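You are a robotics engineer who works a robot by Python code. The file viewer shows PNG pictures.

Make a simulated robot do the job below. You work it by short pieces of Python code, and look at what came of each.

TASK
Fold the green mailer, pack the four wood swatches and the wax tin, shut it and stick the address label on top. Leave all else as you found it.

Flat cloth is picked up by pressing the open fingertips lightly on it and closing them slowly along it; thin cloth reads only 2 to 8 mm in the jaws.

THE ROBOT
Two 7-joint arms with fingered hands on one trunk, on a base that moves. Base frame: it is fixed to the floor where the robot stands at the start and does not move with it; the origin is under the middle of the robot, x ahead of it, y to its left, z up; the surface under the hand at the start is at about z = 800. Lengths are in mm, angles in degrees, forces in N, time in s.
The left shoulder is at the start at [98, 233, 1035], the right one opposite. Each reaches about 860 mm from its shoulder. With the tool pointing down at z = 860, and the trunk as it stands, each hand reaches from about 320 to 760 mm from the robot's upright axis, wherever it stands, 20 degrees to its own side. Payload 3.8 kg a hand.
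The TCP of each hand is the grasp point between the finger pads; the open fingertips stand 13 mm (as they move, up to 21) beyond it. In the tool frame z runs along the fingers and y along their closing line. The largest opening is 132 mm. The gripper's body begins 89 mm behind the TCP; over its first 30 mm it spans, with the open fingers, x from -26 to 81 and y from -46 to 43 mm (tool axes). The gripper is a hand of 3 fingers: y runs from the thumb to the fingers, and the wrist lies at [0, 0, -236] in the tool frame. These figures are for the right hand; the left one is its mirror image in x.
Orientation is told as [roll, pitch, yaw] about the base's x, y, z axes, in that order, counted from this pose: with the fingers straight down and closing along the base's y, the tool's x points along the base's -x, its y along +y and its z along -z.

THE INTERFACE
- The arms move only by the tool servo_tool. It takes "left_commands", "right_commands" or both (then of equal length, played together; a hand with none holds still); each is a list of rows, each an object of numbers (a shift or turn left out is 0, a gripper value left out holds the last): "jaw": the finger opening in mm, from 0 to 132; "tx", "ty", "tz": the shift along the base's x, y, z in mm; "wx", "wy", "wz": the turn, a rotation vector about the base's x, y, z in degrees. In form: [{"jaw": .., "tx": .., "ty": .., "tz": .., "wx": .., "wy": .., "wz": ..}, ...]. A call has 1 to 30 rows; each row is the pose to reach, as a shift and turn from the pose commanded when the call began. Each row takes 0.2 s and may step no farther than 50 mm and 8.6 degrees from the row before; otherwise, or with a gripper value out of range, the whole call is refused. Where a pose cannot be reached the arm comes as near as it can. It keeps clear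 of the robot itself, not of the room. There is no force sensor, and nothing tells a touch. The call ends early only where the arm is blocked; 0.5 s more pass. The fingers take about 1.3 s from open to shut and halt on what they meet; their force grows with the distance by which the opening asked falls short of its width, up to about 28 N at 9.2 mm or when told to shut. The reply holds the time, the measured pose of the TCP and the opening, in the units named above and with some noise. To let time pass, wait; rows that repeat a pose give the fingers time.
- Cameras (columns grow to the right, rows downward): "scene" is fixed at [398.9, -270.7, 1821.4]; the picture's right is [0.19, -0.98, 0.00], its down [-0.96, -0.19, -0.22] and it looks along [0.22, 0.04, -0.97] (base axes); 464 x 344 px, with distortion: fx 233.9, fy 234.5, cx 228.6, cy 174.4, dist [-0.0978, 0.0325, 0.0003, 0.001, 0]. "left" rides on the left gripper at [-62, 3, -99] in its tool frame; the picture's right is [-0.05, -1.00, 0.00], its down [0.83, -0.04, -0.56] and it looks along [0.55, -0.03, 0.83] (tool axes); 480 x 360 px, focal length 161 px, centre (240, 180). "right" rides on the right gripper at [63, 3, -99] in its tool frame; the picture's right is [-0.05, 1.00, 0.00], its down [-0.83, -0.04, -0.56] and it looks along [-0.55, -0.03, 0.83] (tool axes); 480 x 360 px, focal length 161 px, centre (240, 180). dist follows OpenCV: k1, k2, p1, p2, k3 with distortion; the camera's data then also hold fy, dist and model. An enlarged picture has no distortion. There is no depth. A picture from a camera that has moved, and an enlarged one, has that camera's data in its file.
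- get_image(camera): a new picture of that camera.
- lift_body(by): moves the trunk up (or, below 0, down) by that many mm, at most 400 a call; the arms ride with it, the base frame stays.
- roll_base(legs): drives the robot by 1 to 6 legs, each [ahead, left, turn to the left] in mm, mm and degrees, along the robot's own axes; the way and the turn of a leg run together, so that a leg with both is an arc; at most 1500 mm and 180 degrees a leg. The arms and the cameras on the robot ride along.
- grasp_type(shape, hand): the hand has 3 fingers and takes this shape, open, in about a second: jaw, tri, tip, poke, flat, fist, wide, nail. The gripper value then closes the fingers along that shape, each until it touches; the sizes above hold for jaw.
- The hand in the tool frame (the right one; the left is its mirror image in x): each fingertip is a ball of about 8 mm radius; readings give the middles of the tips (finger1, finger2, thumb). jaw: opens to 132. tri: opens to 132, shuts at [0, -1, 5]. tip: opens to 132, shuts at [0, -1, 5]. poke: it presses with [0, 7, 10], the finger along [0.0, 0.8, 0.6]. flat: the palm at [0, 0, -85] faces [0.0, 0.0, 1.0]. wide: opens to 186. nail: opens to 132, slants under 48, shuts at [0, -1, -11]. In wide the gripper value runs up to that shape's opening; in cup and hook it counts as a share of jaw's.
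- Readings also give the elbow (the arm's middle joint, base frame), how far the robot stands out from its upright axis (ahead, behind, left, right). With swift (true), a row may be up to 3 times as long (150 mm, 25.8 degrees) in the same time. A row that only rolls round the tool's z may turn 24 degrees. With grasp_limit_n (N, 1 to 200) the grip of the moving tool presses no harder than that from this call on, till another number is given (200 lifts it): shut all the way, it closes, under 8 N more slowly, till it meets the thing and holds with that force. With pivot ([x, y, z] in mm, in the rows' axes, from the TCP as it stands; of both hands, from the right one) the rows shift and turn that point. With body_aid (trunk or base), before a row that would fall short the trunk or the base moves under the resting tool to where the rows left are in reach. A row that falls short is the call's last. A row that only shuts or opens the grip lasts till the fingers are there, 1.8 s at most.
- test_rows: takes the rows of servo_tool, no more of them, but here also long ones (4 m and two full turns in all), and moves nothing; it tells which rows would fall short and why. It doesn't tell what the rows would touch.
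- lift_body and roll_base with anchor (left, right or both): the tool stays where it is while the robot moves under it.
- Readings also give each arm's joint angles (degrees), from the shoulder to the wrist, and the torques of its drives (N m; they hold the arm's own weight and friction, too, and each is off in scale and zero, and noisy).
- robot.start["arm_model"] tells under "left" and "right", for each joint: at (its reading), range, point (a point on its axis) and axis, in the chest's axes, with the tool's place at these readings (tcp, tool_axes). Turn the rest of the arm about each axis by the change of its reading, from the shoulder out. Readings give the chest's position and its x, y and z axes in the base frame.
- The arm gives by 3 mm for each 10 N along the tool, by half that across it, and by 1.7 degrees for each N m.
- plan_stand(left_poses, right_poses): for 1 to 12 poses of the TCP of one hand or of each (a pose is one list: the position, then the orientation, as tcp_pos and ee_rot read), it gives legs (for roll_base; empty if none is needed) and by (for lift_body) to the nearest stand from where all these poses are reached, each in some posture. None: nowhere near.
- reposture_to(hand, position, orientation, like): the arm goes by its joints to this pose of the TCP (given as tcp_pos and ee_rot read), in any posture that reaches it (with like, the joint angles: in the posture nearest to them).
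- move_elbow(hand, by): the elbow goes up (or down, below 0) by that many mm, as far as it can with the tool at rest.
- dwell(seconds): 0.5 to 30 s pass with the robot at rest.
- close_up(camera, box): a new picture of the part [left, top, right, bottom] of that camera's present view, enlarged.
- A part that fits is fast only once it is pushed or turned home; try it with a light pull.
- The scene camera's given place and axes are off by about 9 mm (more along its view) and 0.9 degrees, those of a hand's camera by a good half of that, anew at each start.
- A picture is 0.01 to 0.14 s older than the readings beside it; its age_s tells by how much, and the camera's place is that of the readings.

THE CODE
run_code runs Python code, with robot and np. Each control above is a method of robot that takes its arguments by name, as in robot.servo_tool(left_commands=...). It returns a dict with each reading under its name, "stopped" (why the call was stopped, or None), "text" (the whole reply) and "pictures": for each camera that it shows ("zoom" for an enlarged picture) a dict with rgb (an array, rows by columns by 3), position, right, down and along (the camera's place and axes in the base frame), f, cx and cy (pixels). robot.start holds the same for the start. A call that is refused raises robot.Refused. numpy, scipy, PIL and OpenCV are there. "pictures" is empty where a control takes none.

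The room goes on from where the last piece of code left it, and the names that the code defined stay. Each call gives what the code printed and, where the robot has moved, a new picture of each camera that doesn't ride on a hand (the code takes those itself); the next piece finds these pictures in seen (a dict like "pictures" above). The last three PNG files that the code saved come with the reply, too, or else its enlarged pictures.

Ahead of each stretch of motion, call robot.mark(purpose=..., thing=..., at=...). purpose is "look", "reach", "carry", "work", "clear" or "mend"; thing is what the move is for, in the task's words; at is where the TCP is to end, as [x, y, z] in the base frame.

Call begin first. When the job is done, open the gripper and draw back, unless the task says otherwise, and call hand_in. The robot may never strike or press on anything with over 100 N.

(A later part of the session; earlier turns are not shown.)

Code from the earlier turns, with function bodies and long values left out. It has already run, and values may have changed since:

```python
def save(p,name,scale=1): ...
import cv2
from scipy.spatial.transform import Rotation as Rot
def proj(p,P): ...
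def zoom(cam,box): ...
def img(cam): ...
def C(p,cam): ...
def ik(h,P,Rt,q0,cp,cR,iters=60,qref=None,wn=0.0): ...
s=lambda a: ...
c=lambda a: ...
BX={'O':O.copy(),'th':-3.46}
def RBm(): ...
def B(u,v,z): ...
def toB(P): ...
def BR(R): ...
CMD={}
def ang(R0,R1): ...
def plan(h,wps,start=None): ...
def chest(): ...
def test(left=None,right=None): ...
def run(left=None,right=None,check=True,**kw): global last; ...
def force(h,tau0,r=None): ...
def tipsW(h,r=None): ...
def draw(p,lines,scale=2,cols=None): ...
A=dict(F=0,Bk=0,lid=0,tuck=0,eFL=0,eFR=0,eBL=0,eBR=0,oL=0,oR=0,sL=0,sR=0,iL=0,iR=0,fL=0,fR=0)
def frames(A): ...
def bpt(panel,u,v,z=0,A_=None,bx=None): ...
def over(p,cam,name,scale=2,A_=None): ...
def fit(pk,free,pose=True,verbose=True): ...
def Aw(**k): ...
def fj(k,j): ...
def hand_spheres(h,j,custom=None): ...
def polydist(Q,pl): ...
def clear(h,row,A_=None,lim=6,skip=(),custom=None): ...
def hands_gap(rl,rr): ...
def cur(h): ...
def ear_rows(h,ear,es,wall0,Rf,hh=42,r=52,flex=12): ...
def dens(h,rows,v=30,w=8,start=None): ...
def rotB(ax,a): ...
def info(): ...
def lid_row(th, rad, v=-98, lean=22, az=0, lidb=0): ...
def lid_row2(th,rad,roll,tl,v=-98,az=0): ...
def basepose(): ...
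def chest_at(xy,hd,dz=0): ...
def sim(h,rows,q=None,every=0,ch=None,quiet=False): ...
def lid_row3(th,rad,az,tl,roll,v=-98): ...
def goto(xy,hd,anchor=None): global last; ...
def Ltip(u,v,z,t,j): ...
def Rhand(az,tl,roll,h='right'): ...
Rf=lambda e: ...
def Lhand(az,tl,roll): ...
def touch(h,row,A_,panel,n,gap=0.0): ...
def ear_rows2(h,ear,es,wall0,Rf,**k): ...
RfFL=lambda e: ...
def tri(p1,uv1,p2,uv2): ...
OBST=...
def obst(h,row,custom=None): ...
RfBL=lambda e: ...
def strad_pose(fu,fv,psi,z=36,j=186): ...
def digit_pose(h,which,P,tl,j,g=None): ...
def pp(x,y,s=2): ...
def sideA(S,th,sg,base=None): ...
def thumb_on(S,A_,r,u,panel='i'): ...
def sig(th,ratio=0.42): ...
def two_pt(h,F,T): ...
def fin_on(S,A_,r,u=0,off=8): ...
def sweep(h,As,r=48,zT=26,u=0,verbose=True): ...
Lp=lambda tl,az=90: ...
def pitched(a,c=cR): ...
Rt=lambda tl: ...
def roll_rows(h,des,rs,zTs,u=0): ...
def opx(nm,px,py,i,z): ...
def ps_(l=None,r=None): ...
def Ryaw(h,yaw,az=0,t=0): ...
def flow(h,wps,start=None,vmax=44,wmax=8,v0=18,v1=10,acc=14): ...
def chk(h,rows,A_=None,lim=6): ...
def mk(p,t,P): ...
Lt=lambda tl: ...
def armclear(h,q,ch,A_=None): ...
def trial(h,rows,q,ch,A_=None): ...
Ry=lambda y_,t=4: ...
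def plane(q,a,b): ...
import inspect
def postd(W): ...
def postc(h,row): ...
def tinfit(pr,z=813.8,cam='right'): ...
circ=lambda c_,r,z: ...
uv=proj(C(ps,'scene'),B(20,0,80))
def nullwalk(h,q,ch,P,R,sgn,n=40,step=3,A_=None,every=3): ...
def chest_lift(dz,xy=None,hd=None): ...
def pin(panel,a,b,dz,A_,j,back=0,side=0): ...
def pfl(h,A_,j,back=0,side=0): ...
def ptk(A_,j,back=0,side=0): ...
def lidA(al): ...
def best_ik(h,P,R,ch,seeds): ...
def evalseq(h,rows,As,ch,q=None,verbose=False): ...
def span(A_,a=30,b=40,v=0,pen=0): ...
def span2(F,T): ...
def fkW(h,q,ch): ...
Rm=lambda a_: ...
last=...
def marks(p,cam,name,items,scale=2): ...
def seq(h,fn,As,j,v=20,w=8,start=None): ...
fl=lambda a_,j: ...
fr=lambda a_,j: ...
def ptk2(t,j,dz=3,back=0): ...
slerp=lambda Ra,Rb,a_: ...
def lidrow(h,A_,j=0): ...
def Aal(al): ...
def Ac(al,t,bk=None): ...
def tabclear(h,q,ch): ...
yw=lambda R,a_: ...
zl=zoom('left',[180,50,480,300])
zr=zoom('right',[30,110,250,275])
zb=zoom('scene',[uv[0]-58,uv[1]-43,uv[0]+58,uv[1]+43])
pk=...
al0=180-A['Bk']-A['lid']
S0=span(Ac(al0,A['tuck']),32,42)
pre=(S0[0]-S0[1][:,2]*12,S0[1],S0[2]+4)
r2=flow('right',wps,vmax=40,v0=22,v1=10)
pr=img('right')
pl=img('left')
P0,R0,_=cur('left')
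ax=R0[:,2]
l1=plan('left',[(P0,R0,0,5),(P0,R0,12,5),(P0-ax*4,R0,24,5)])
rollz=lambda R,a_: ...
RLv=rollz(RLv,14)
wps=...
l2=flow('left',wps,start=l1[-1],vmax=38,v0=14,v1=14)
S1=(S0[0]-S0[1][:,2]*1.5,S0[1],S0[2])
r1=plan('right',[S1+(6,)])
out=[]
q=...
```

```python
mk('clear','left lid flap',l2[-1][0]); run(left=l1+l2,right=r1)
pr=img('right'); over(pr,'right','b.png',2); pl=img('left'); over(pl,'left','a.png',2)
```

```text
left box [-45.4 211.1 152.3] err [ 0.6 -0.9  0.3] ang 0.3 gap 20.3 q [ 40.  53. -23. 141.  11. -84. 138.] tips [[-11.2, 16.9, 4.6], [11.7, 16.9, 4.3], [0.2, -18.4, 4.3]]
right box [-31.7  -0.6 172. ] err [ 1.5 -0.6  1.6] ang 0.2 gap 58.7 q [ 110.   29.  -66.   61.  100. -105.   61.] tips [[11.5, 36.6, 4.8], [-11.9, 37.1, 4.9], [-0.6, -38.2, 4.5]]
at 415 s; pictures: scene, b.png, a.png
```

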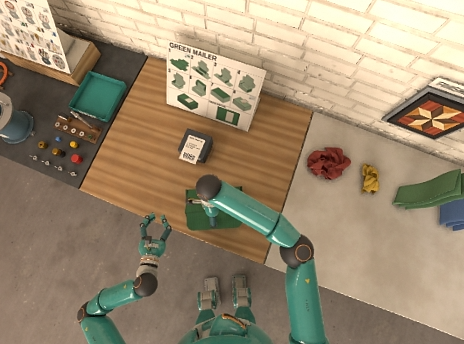

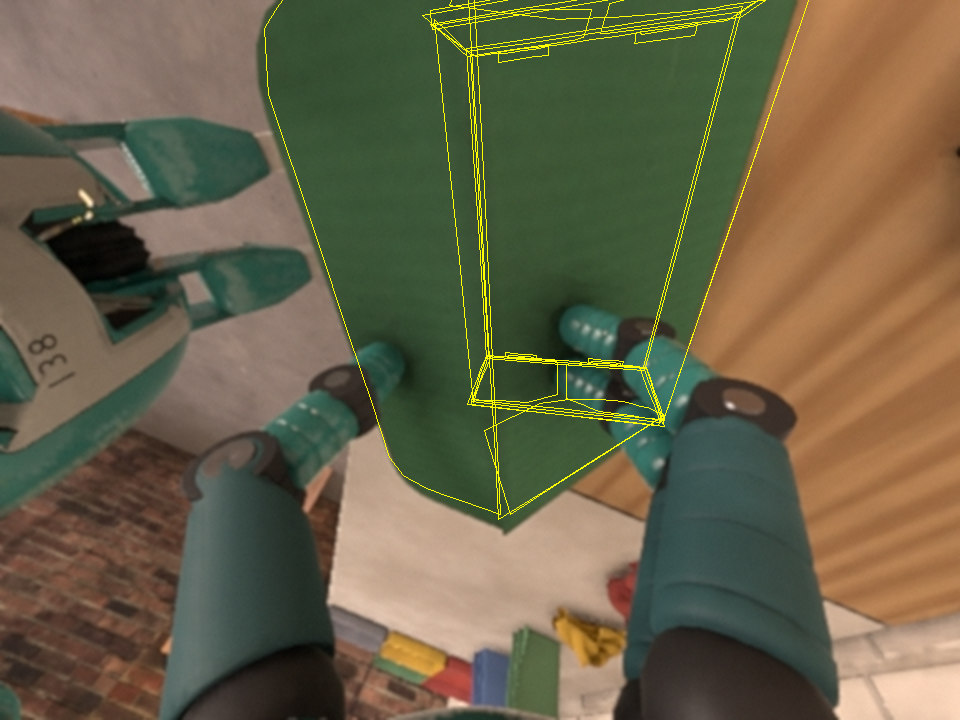

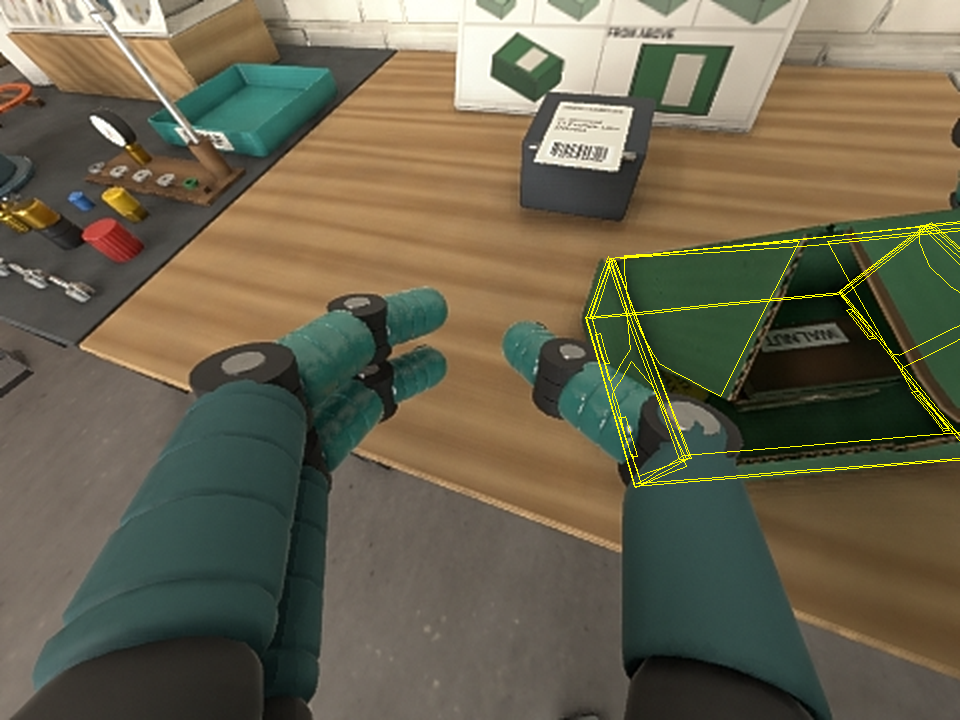

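```python
pk=[(pr,'right','lid',290.5,-104.5,504,531,2),(pr,'right','tuck',338,-99.5,414,491,2),(pl,'left','lid',290.5,104.5,830,230,2),(pl,'left','Bk',146.5,112.5,606,259,2),(pl,'left','fL',262,168,735,402,2),(pr,'right','Bk',146.5,-104.5,659,420,2),(pr,'right','lid',146.5,60,770,72,2)]
fit(pk[:6],['lid','tuck']); th=BX['th']; print(BX,'alpha',180-A['Bk']-A['lid'])
keys=[(44.5,60),(44,70),(43,80),(41.5,90),(39.5,99),(37.5,106),(35.5,111),(33.5,114)]
rr=dens('right',[span(Ac(al,t),32,42,pen=1.0) for al,t in keys],v=15,w=8.4); print(len(rr))
print(min(hands_gap(cur('left'),r)[2] for r in rr))
mk('work','shut the lid: tuck into the box',span(Ac(24,110),32,42)[0]); run(right=rr); A.update(Ac(33.5,114))
pr=img('right'); over(pr,'right','b.png',2); pl=img('left'); over(pl,'left','a.png',2)
zb=zoom('scene',[uv[0]-58,uv[1]-43,uv[0]+58,uv[1]+43]); over(zb,'scene','c.png',2)
```

```text
shift [-4.5 -1.3 -0.1] {'lid': np.float64(44.2), 'tuck': np.float64(56.2)} res [3.5 3.9 0.5 4.6 3.  3.7]
{'O': array([ 449.57075128, -208.09291678,  803.1       ]), 'th': np.float64(14.023499317833986)} alpha 46.44526467694507
8
88
right box [-41.   -0.2 130.7] err [-2.  -0.2  1.5] ang 0.3 gap 38.9 q [107.  39. -78. 112.  58. -90. 100.] tips [[12.2, 26.8, 4.7], [-12.0, 27.2, 5.5], [-1.1, -25.9, 2.7]]
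at 417 s; pictures: scene, b.png, a.png, c.png
```

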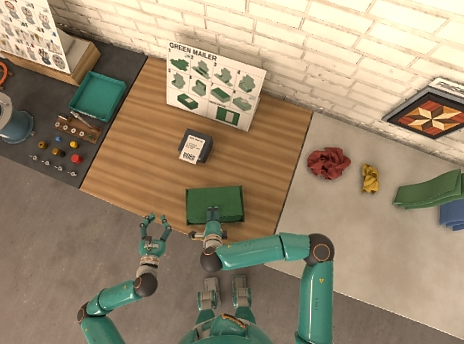

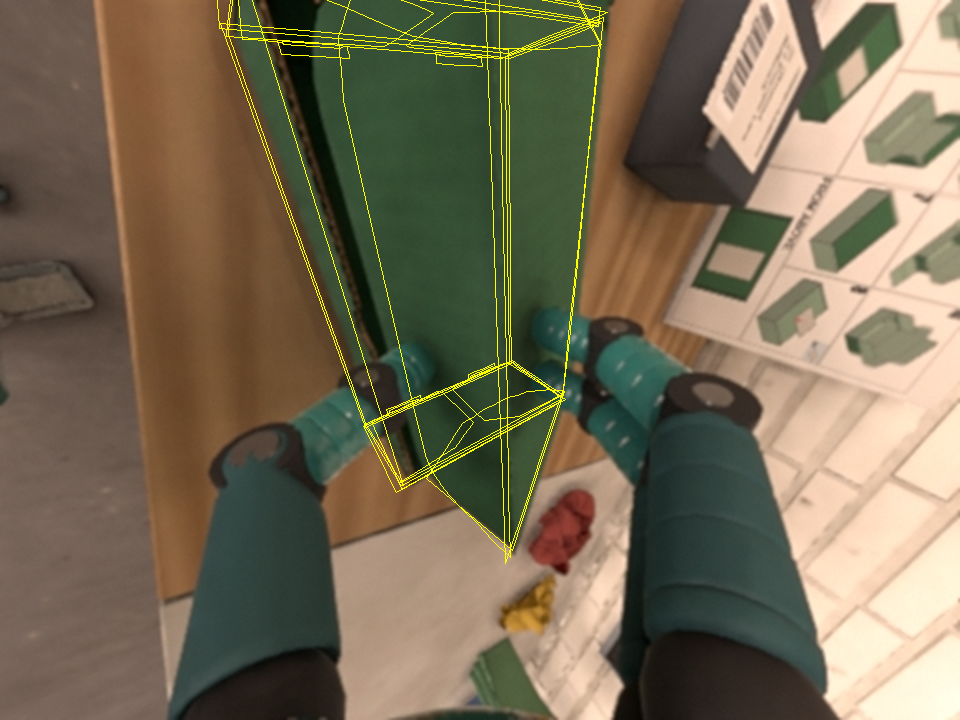

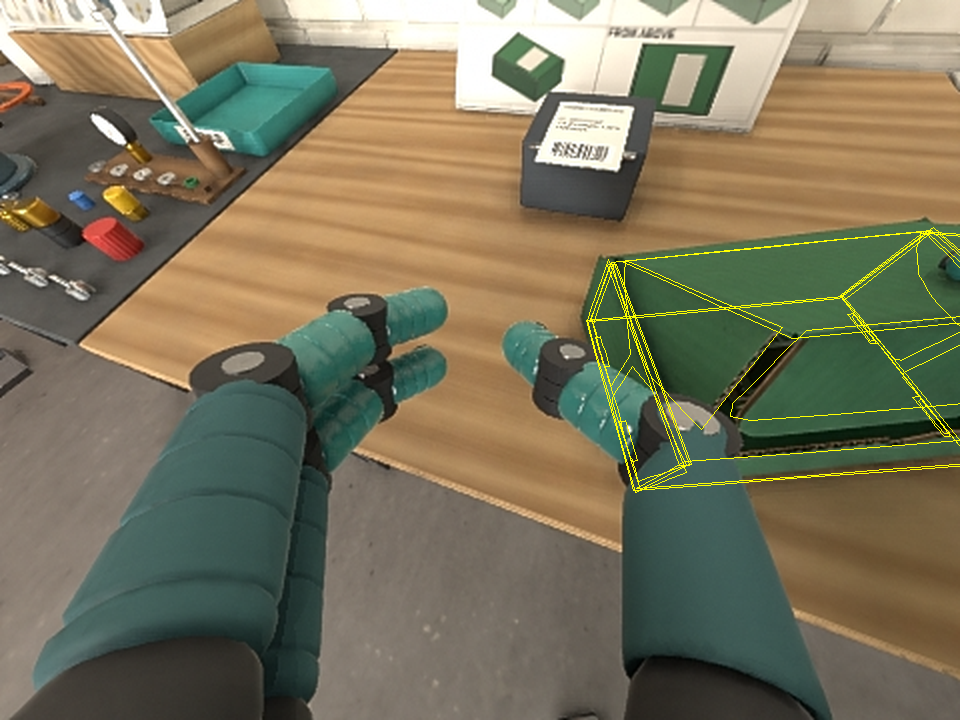

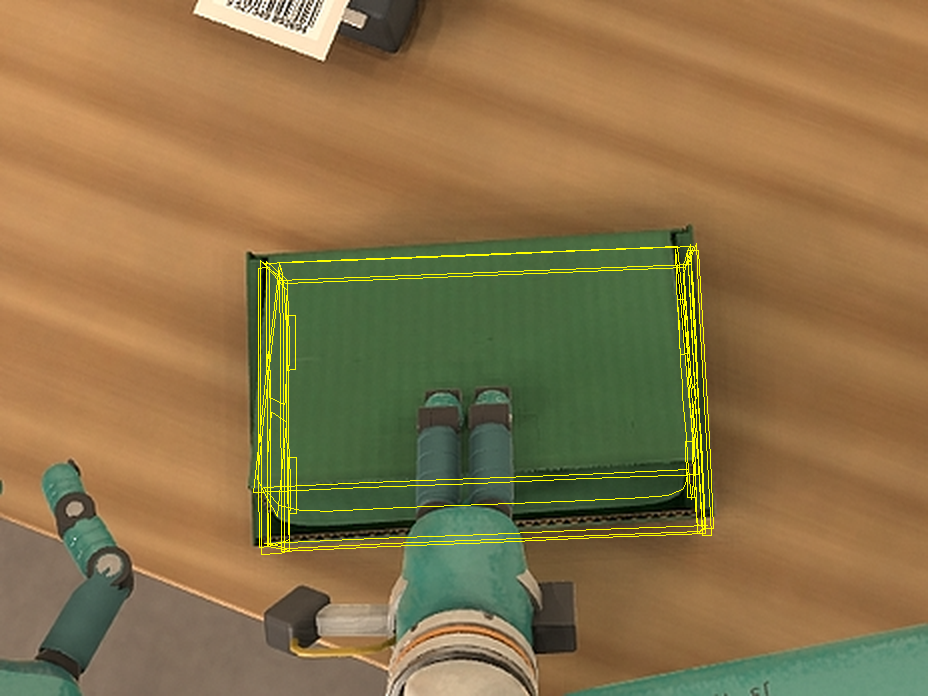

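```python
keys=[(31,117),(28,117),(25,115),(23,113)]
rr=dens('right',[span(Ac(al,t),32,42,pen=1.0) for al,t in keys],v=15,w=8.4); print(len(rr),clear('right',rr[-1],Ac(23,110),6))
run(right=rr); A.update(Ac(23,107))
pr=img('right'); save(pr,'b.png',2); zl=zoom('left',[300,100,480,260]); save(zl,'a.png',2)
zb=zoom('scene',[uv[0]-58,uv[1]-43,uv[0]+58,uv[1]+43]); over(zb,'scene','c.png',2)
```

```text
4 {'F': ('thtip', 5.7), 'lid': ('f1tip', -1.0), 'tuck': ('thtip', -3.2)}
right box [-49.7  -0.3 108.9] err [-1.7 -0.3  1.4] ang 0.4 gap 41.1 q [105.  37. -84. 118.  44. -94. 109.] tips [[11.7, 28.8, 5.0], [-12.1, 28.8, 4.8], [-0.7, -27.5, 3.9]]
at 418 s; pictures: scene, b.png, a.png, c.png
```

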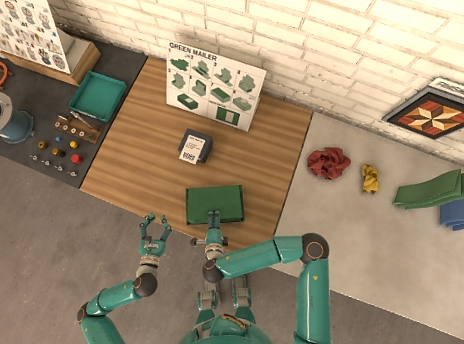

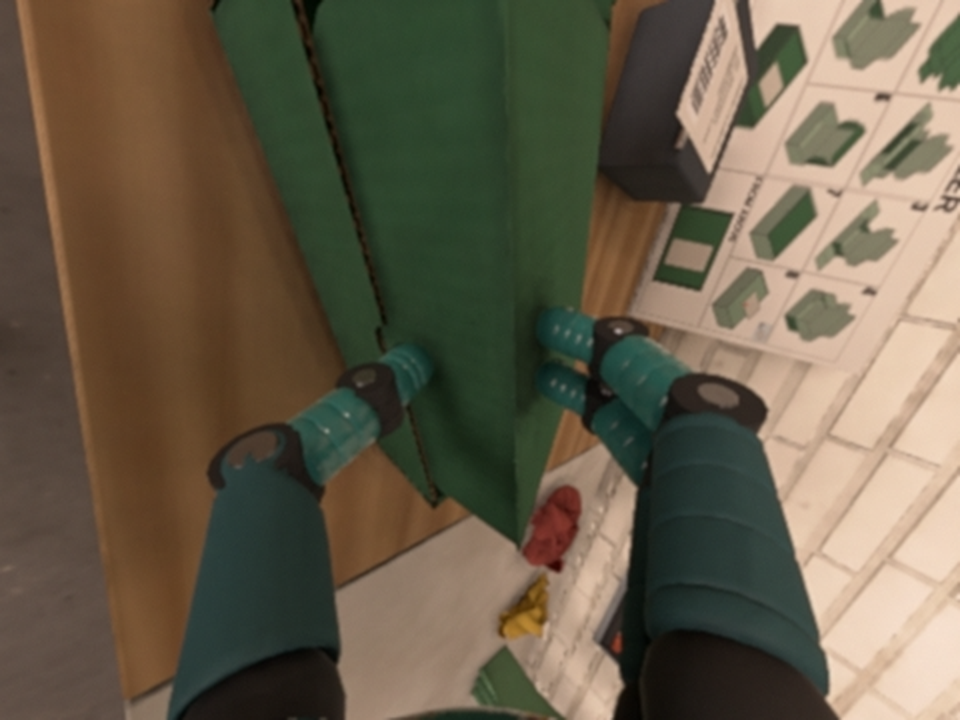

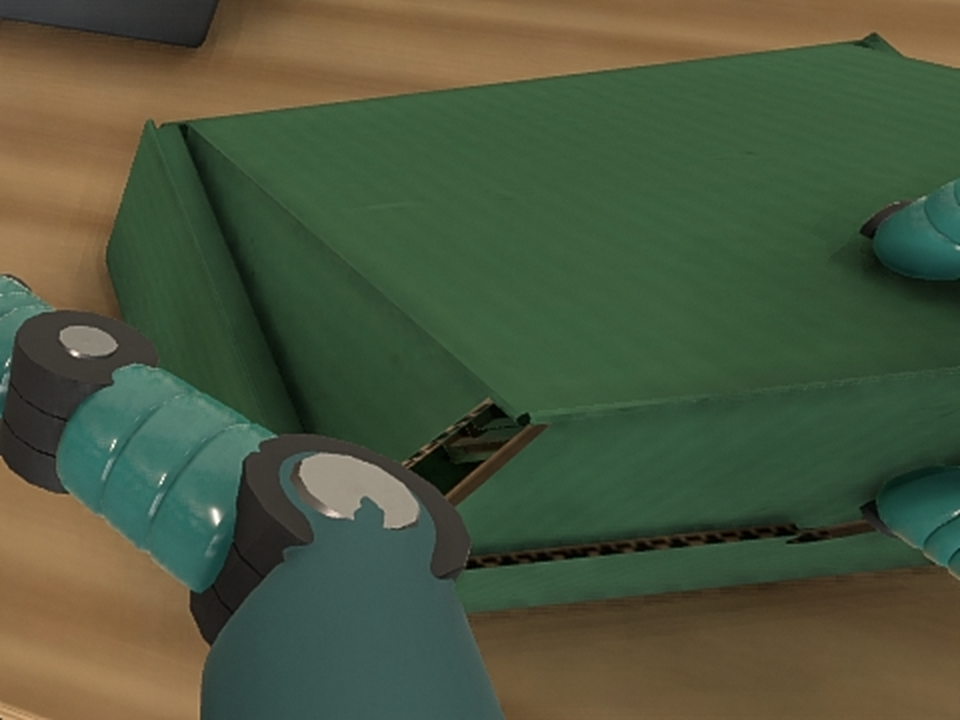

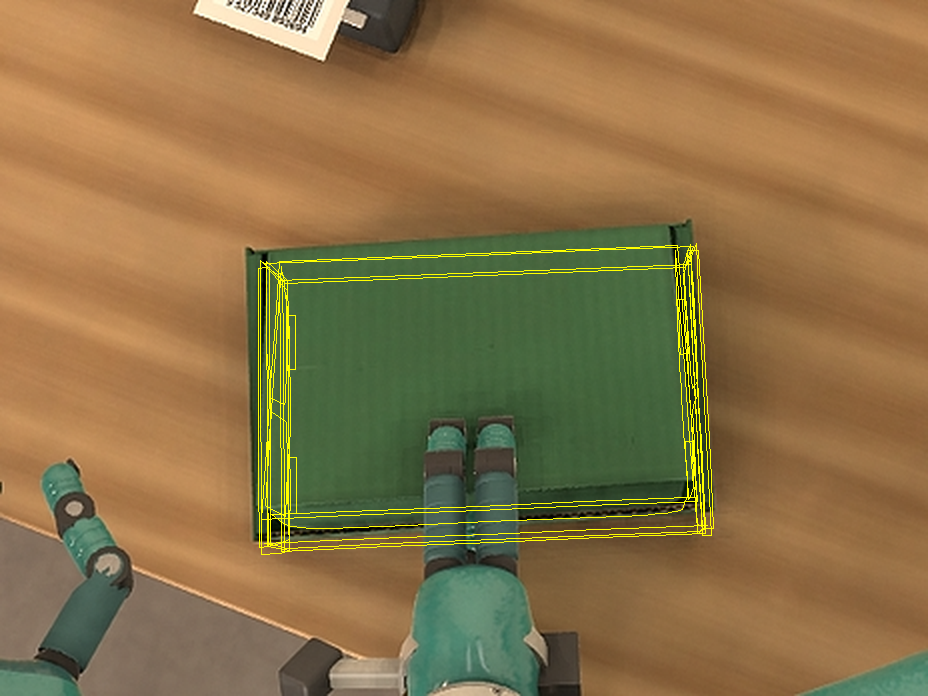

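```python
BX['O']=BX['O']+RBm()@[5.5,1.5,0]; BX['th']+=0.6; th=BX['th']
tw=tipsW('right'); Fb=toB(tw[:2].mean(0)); print('finger',Fb.round(1),'thumb',toB(tw[2]).round(1))
Tl=frames(Ac(23,107))['lid']; print('in lid frame',(np.linalg.inv(Tl)@[*Fb,1]).round(1))
def fpose(al,tl,j,a=27,v=-1.5,pen=1.0):
    F=bpt('lid',290.5-a,v,-10.8+pen,Ac(al,100)); R=Ryaw('right',th-90,th,tl); t=fj('f',j)[2]; return (F-R@np.array([0,t[0],t[1]]),R,j)
keys=[(22,37,48),(20,30,52),(16.5,24,54),(12,19,55),(7.5,16,55),(4,15,55),(1.5,15,55),(0,15,55)]
rr=[fpose(*k) for k in keys]
for r,k in zip(rr,keys): print(k,toB(r[0]).round(0),clear('right',r,Ac(k[0],90+0.8*k[0]),8))
print(toB(CMD['right'][0]).round(0)); rr=dens('right',rr,v=16,w=8.4); print(len(rr),test(None,rr))
```

```text
finger [-30.9  -1.6 125.1] thumb [-72.6  -1.8  87.2]
in lid frame [265.   -1.6  -9.8   1. ]
(22, 37, 48) [-59.  -2. 108.] {'lid': ('f1tip', -1.0)}
(20, 30, 52) [-64.  -2. 107.] {'lid': ('f2tip', -1.0)}
(16.5, 24, 54) [-68.  -2. 103.] {'lid': ('f2tip', -1.0)}
(12, 19, 55) [-73.  -1.  97.] {'lid': ('f2tip', -1.0)}
(7.5, 16, 55) [-75.  -2.  90.] {'lid': ('f2tip', -1.0)}
(4, 15, 55) [-76.  -2.  83.] {'lid': ('f1tip', -1.0)}
(1.5, 15, 55) [-77.  -2.  78.] {'lid': ('f1tip', -1.0)}
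(0, 15, 55) [-77.  -2.  75.] {'lid': ('f1tip', -1.0)}
[-54.  -1. 108.]
8 True
at 418 s; pictures: scene
```

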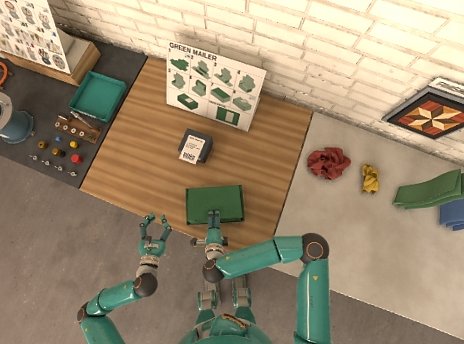

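```python
tauR=np.array(last['right_joint torques']); mk('work','press the lid shut',rr[-1][0]); run(right=rr); A.update(Ac(0,90)); print(force('right',tauR), toB(tipsW('right')).round(1))
pr=img('right'); over(pr,'right','b.png',2); zl=zoom('left',[270,100,480,260]); save(zl,'a.png',2)
zb=zoom('scene',[uv[0]-58,uv[1]-43,uv[0]+58,uv[1]+43]); over(zb,'scene','c.png',2)
```

```text
right box [-77.4  -1.4  76.1] err [-0.2  0.1  0.8] ang 0.3 gap 55.1 q [102.  38. -76. 105.  72. -87.  91.] tips [[11.5, 34.3, 4.8], [-11.7, 35.6, 5.2], [0.4, -37.5, 3.9]]
[ 2.8  0.8 -3.4] [[ -43.1   10.2   80.3]
 [ -41.6  -13.    80.2]
 [-112.6   -1.1   62.7]]
at 420 s; pictures: scene, b.png, a.png, c.png
```

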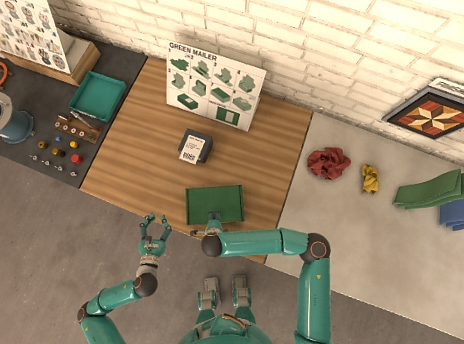

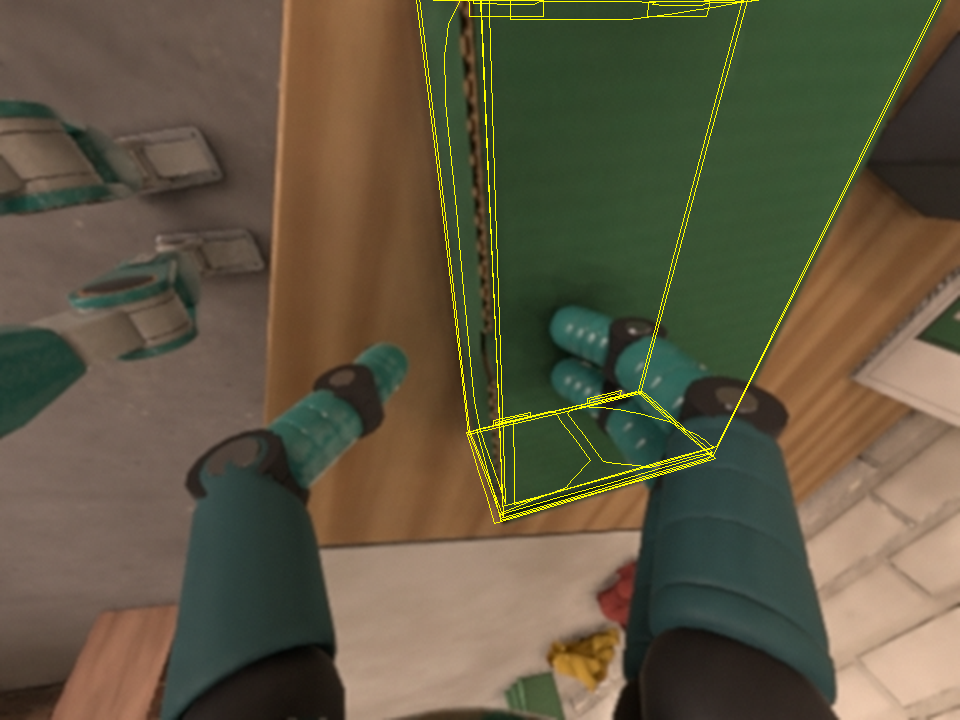

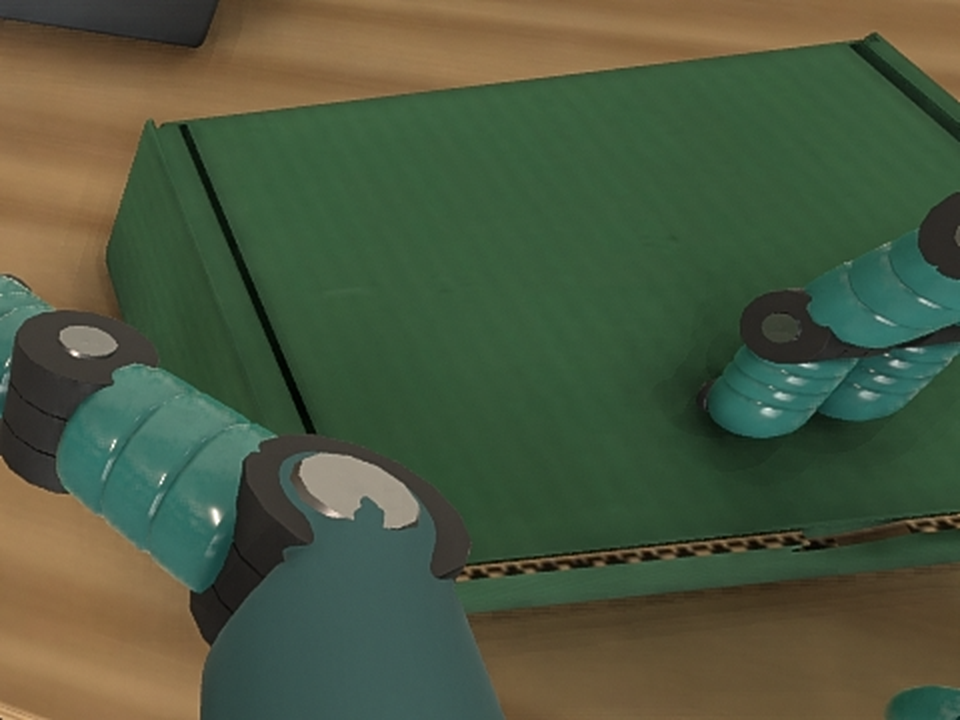

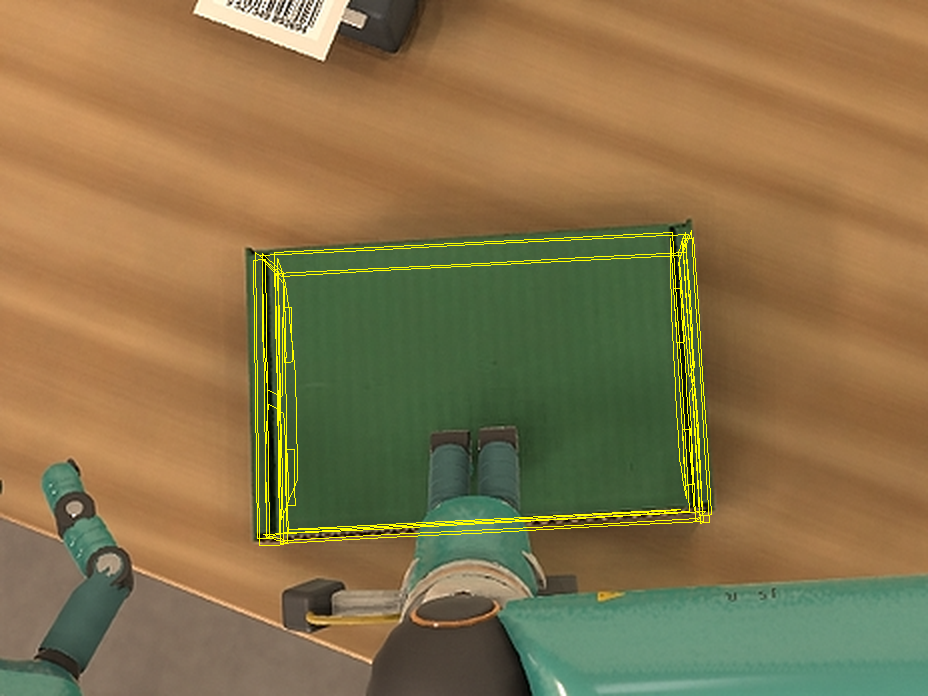

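```python
z1=zoom('scene',[164,92,260,136]); save(z1,'a.png',2)
z2=zoom('left',[225,10,395,120]); save(z2,'b.png',2)
z3=zoom('scene',[168,122,224,170]); save(z3,'c.png',2)
```

```text
at 420 s; pictures: a.png, b.png, c.png
```

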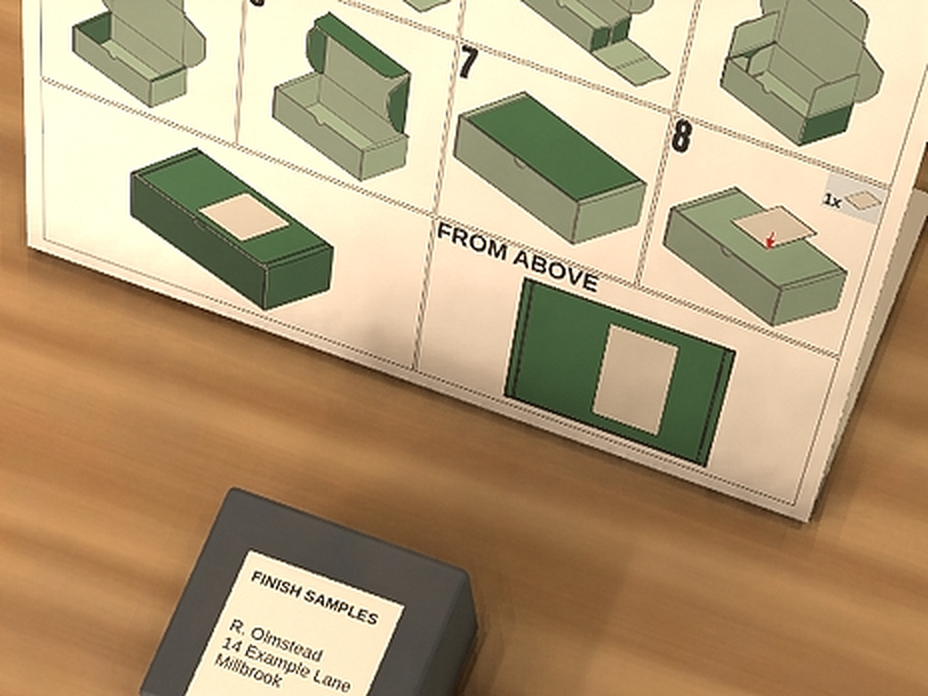

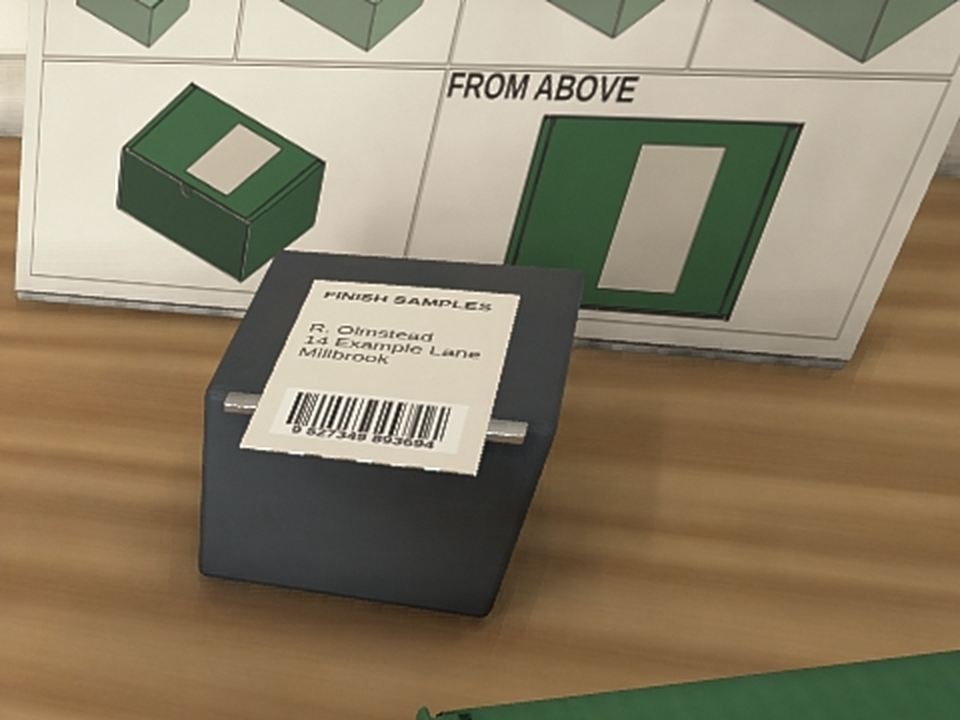

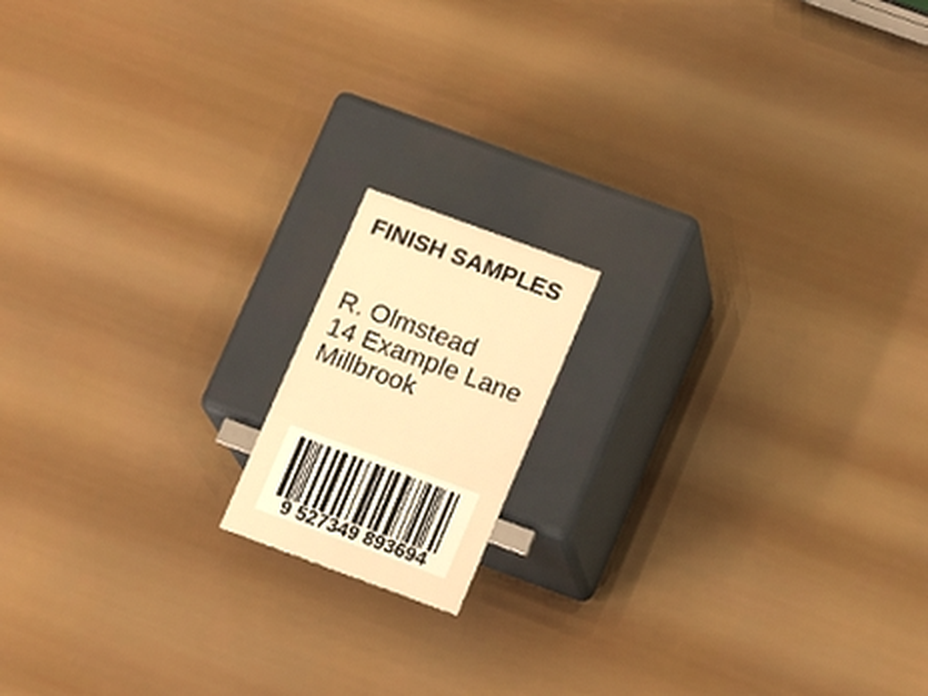

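```python
H=cv2.getPerspectiveTransform(np.float32([(524,278),(736,351),(706,467),(505,397)]),np.float32([(75.5,116.8),(75.5,-116.8),(-75.5,-116.8),(-75.5,116.8)]))
LT=cv2.perspectiveTransform(np.float32([[(610,324),(678,347),(659,436),(592,412)]]),H)[0]; print(LT.round(1),LT.mean(0))
H2=cv2.getPerspectiveTransform(np.float32([(544,116),(803,123),(728,319),(487,308)]),np.float32([(75.5,116.8),(75.5,-116.8),(-75.5,-116.8),(-75.5,116.8)]))
print(cv2.perspectiveTransform(np.float32([[(644,144),(726,147),(679,293),(598,289)]]),H2)[0].round(1))
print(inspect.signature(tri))
q2,q3=C(z2,'left'),C(z3,'scene'); LP={}
for n,a_,b_ in (('fl',(315,280),(368,187)),('fr',(520,295),(600,270)),('nr',(477,474),(458,615)),('nl',(239,446),(220,527)),('bl',(225,402),(220,432)),('br',(527,432),(532,542))):
    P,e=tri(q2,pp(*a_),q3,pp(*b_)); LP[n]=P; print(n,P.round(1),round(e,1),toB(P).round(1))
print(OBST)
```

```text
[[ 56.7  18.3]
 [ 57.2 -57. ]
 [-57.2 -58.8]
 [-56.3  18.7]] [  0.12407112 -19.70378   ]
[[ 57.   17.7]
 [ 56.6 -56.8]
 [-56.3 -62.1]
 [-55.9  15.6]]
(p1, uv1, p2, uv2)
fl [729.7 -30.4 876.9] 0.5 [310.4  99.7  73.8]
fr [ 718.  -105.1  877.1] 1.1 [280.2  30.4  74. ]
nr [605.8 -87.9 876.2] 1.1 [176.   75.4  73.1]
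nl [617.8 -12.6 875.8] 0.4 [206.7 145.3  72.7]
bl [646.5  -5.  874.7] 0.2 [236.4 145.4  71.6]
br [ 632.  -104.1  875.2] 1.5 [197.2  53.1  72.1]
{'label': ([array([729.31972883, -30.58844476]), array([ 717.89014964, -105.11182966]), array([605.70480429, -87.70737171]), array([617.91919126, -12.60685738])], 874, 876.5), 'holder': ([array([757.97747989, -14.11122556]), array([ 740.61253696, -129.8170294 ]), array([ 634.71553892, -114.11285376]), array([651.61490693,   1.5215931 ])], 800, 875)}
at 420 s; pictures: none, as the robot has not moved
```

```python
P0,R0,j0=cur('right'); tauR=np.array(last['right_joint torques'])
run(right=plan('right',[(P0+[0,0,-3.2],None,None,1.6)])); print(force('right',tauR), toB(tipsW('right')).round(1))
zl=zoom('left',[270,100,480,260]); save(zl,'a.png',2)
```

```text
right box [-77.3  -1.4  74.7] err [-0.1  0.1  2.6] ang 0.3 gap 53.6 q [102.  38. -76. 104.  72. -86.  91.] tips [[11.5, 34.3, 4.8], [-12.7, 33.6, 4.7], [0.4, -37.5, 3.9]]
[-1.9 -0.1  0.8] [[ -43.    10.2   78.9]
 [ -43.6  -14.    78.8]
 [-112.5   -1.1   61.3]]
at 421 s; pictures: scene, a.png
```

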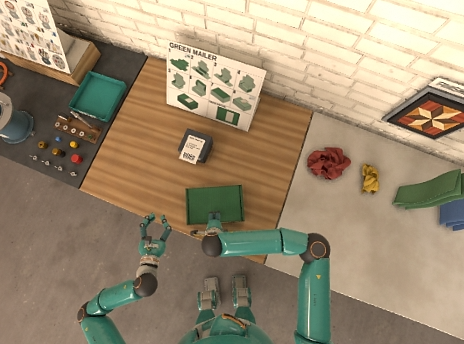

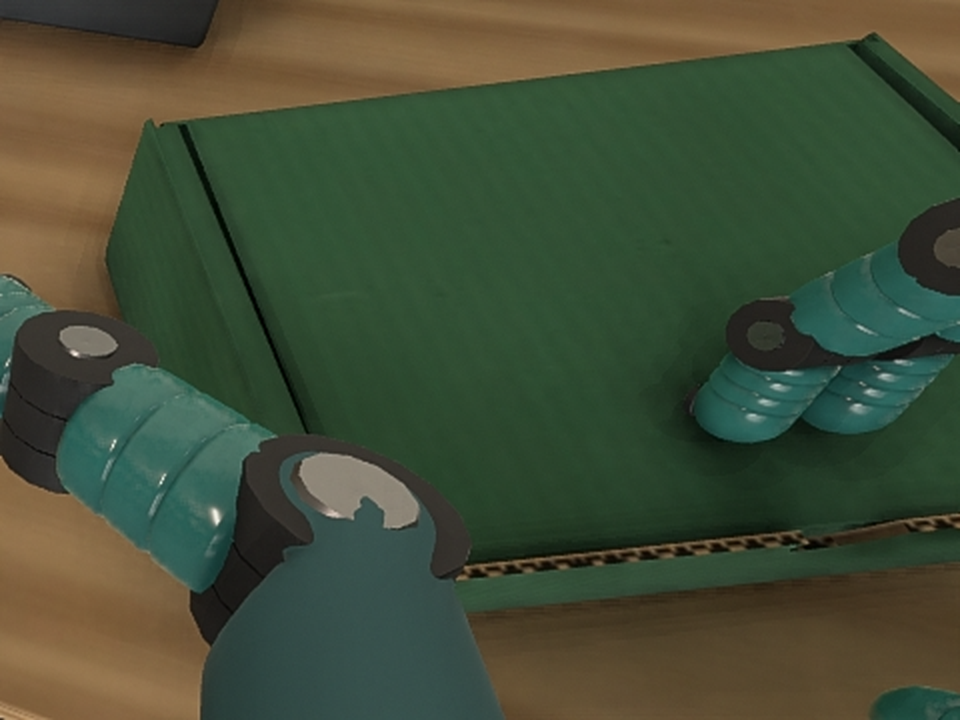

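```python
P0,R0,j0=cur('right'); RV=Ryaw('right',th-90)
rs=flow('right',[(P0+[0,0,16],R0,52),(B(-45,-45,122),slerp(R0,RV,0.5),32),(B(30,-130,130),RV,12)],vmax=34,v0=8,v1=10,acc=10)
chk('right',rs[1:],lim=5)
mk('clear','shut mailer',rs[-1][0]); run(right=rs[:2]); print(toB(tipsW('right')).round(1))
zl=zoom('left',[270,100,480,260]); save(zl,'a.png',2)
LE=(LP['nl']+LP['nr'])/2; la=(LP['fl']+LP['fr'])/2-LE; la[2]=0; la/=np.linalg.norm(la); LAZ=np.degrees(np.arctan2(la[1],la[0])); print(LE,LAZ)
def Rside(az,tau):
    z=np.array([c(az)*c(tau),s(az)*c(tau),-s(tau)]); y=np.array([c(az)*s(tau),s(az)*s(tau),c(tau)]); return np.stack([np.cross(y,z),y,z],1)
for az,tau in ((-9,18),(-12,15),(-15,15),(-15,12),(-20,12),(-20,10)):
    R=Rside(az,tau); tip=LE+la*11; P=tip-4.5*R[:,2]
    q,e,m,el=ik('left',P,R,last['left_joint angles'],*chest(),iters=150,wn=0.02)
    print(az,tau,clear('left',(P,R,26),lim=22),clear('left',(P-45*R[:,2],R,30),lim=22),obst('left',(P,R,26)),q.round(0),round(e,1),toB(el).round(0),tabclear('left',q,chest()))
```

```text
right box [-75.3  -3.2  95.5] err [ 1.2 -0.6  2.1] ang 0.3 gap 47.7 q [104.  39. -74. 104.  75. -88.  90.] tips [[12.3, 30.6, 5.3], [-11.7, 31.1, 4.7], [0.6, -32.3, 4.1]]
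[[ -44.3    9.1   97.9]
 [ -44.   -14.9   98.5]
 [-105.6   -2.6   83.6]]
[611.81320526 -50.24311074 875.98876774] -8.887512306433475
-9 18 {'Bk': ('palm', 20.0), 'lid': ('cam', 21.6), 'eBL': ('palm', 20.9), 'oL': ('palm', 17.1), 'sL': ('palm', 18.7)} {} {'label': ('thtip', 10.4)} [ 80.  47. -72.  75.  -3. -20.  86.] 0.0 [-232.  377.  233.] 100
-12 15 {'Bk': ('cam', 15.9), 'lid': ('cam', 15.9), 'oL': ('palm', 20.7), 'sL': ('cam', 19.2), 'iL': ('cam', 19.2), 'fL': ('cam', 18.3)} {} {'label': ('thtip', 10.8)} [ 77.  47. -68.  73. -13. -15.  91.] 0.0 [-239.  379.  219.] 88
-15 15 {'Bk': ('cam', 15.9), 'lid': ('cam', 15.9), 'eBL': ('cam', 20.3), 'oL': ('cam', 18.6), 'sL': ('cam', 16.6), 'iL': ('cam', 16.6), 'fL': ('cam', 16.6)} {} {'label': ('thtip', 10.8)} [ 77.  47. -68.  72. -15. -10.  92.] 0.0 [-239.  380.  221.] 88
-15 12 {'Bk': ('cam', 10.3), 'lid': ('cam', 10.3), 'eBL': ('cam', 14.8), 'oL': ('cam', 13.4), 'sL': ('cam', 11.0), 'iL': ('cam', 11.0), 'fL': ('cam', 10.8)} {'oL': ('cam', 19.1), 'sL': ('cam', 19.1), 'iL': ('cam', 20.6)} {'label': ('thtip', 11.1)} [ 73.  45. -62.  71. -25.  -8.  97.] 0.0 [-247.  377.  199.] 76
-20 12 {'Bk': ('cam', 10.3), 'lid': ('cam', 11.1), 'eBL': ('cam', 12.3), 'oL': ('cam', 9.6), 'sL': ('cam', 9.4), 'iL': ('cam', 9.4), 'fL': ('cam', 11.2)} {} {'label': ('thtip', 11.1)} [ 72.  44. -58.  67. -32.   1. 101.] 0.0 [-249.  376.  194.] 76
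-20 10 {'Bk': ('cam', 6.6), 'lid': ('cam', 7.5), 'eBL': ('cam', 8.6), 'oL': ('cam', 5.8), 'sL': ('cam', 5.6), 'iL': ('cam', 5.7), 'fL': ('cam', 7.6)} {'oL': ('cam', 19.9), 'sL': ('cam', 19.9)} {'label': ('thtip', 11.2)} [ 69.  42. -52.  66. -41.   3. 104.] 0.0 [-256.  370.  175.] 68
at 422 s; pictures: scene, a.png
```

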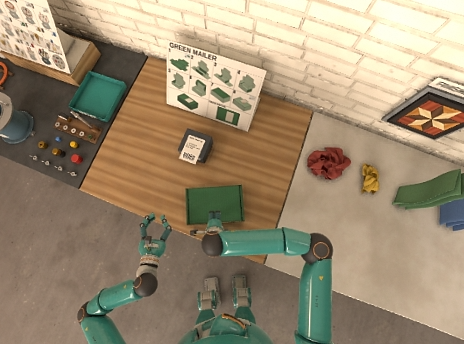

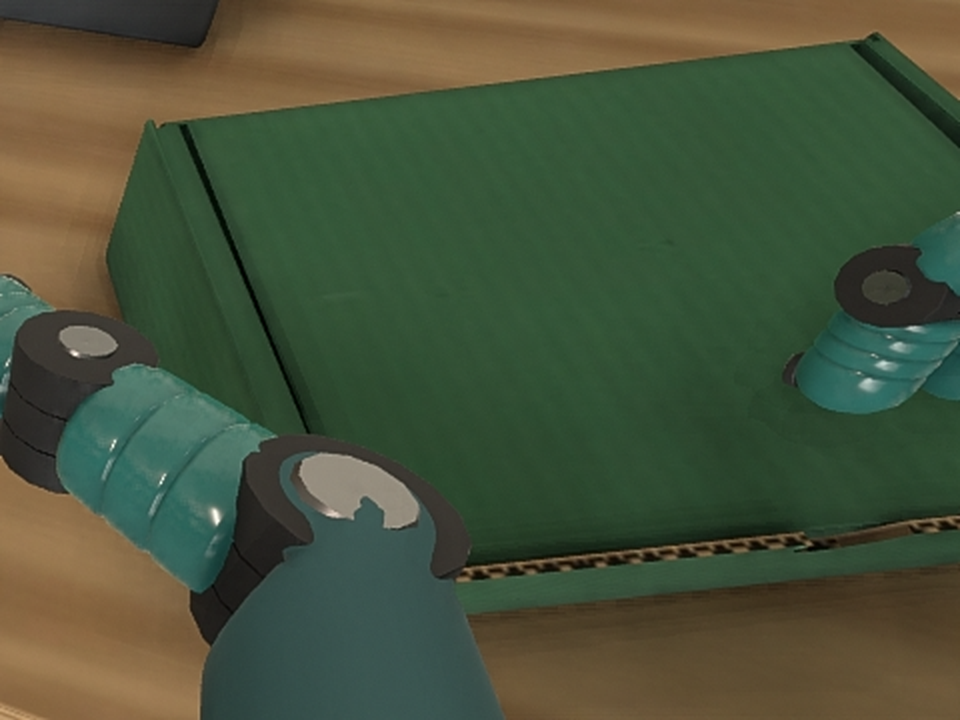

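```python
RL=Rside(LAZ,16); tipL=LE+la*11; PL=tipL-4.5*RL[:,2]; R0=CMD['left'][1]
preL=(PL-la*34,RL,28); print(toB(preL[0]).round(0),ang(R0,RL))
rl=flow('left',[(B(20,212,140),slerp(R0,RL,0.42),24),(B(100,172,104),slerp(R0,RL,0.86),28),(PL-la*58+[0,0,5],RL,28),preL],vmax=36,v0=16,v1=8)
chk('left',rl,lim=14); sim('left',rl,every=3)
rr=flow('right',[(B(-40,-50,122),slerp(CMD['right'][1],RV,0.5),32),(B(30,-130,130),RV,12)],vmax=22,v0=12,v1=8,acc=8); chk('right',rr,lim=8)
print(len(rl),len(rr),min(hands_gap(a_,b_)[2] for a_,b_ in zip(rl,rr)),test(rl,rr))
```

```text
[166. 121.  74.] 92.22774205829079
0 [ 36.  44. -16. 140.   8. -83. 124.] 0.0 4
3 [ 35.  48. -17. 133.   8. -68. 106.] 0.0 11
6 [ 39.  52. -23. 123.   7. -53.  90.] 0.0 21
9 [ 47.  55. -34. 111.   6. -39.  75.] 0.0 33
12 [ 61.  49. -48.  92.   5. -26.  60.] 0.0 52
left n 15 worst err, margin [0.  4.2] end q [ 64.  46. -50.  84.   6. -23.  59.]
15 10 93 True
at 422 s; pictures: scene
```

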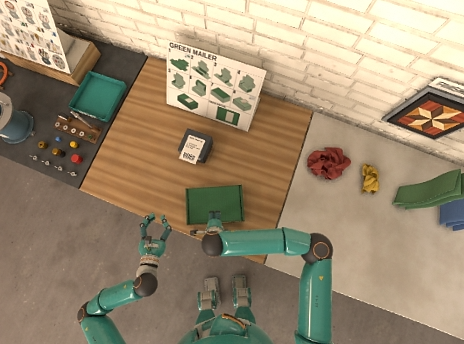

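```python
print(tabclear('left',sim('left',rl,quiet=True),chest()))
mk('reach','address label',PL); run(left=rl,right=rr); print(toB(last['left_elbow']).round(0))
pl=img('left'); q=C(pl,'left'); lab=np.array([LP[k] for k in ('fl','fr','nr','nl','fl')])
draw(pl,[proj(q,lab),proj(q,np.array([LP['bl'],LP['br']]))],2,[(255,0,0),(0,255,255)]).save('a.png')
pr=img('right'); over(pr,'right','b.png',2)
zb=zoom('scene',[uv[0]-70,uv[1]-70,uv[0]+60,uv[1]+40]); over(zb,'scene','c.png',2)
```

```text
92
left box [166.  121.8  72.6] err [-0.3  0.6 -1.5] ang 0.3 gap 28.0 q [ 71.  50. -62.  84.  -4. -22.  79.] tips [[-12.6, 21.6, 4.5], [12.5, 21.0, 4.0], [0.3, -22.1, 3.6]]
right box [  28.2 -128.6  129.9] err [-1.8  1.4 -0.1] ang 0.4 gap 12.1 q [103.  47. -69.  75.  91. -94.  52.] tips [[11.5, 14.1, 4.3], [-12.3, 14.7, 4.6], [0.2, -14.9, 3.7]]
[-262.  402.  203.]
at 426 s; pictures: scene, a.png, b.png, c.png
```

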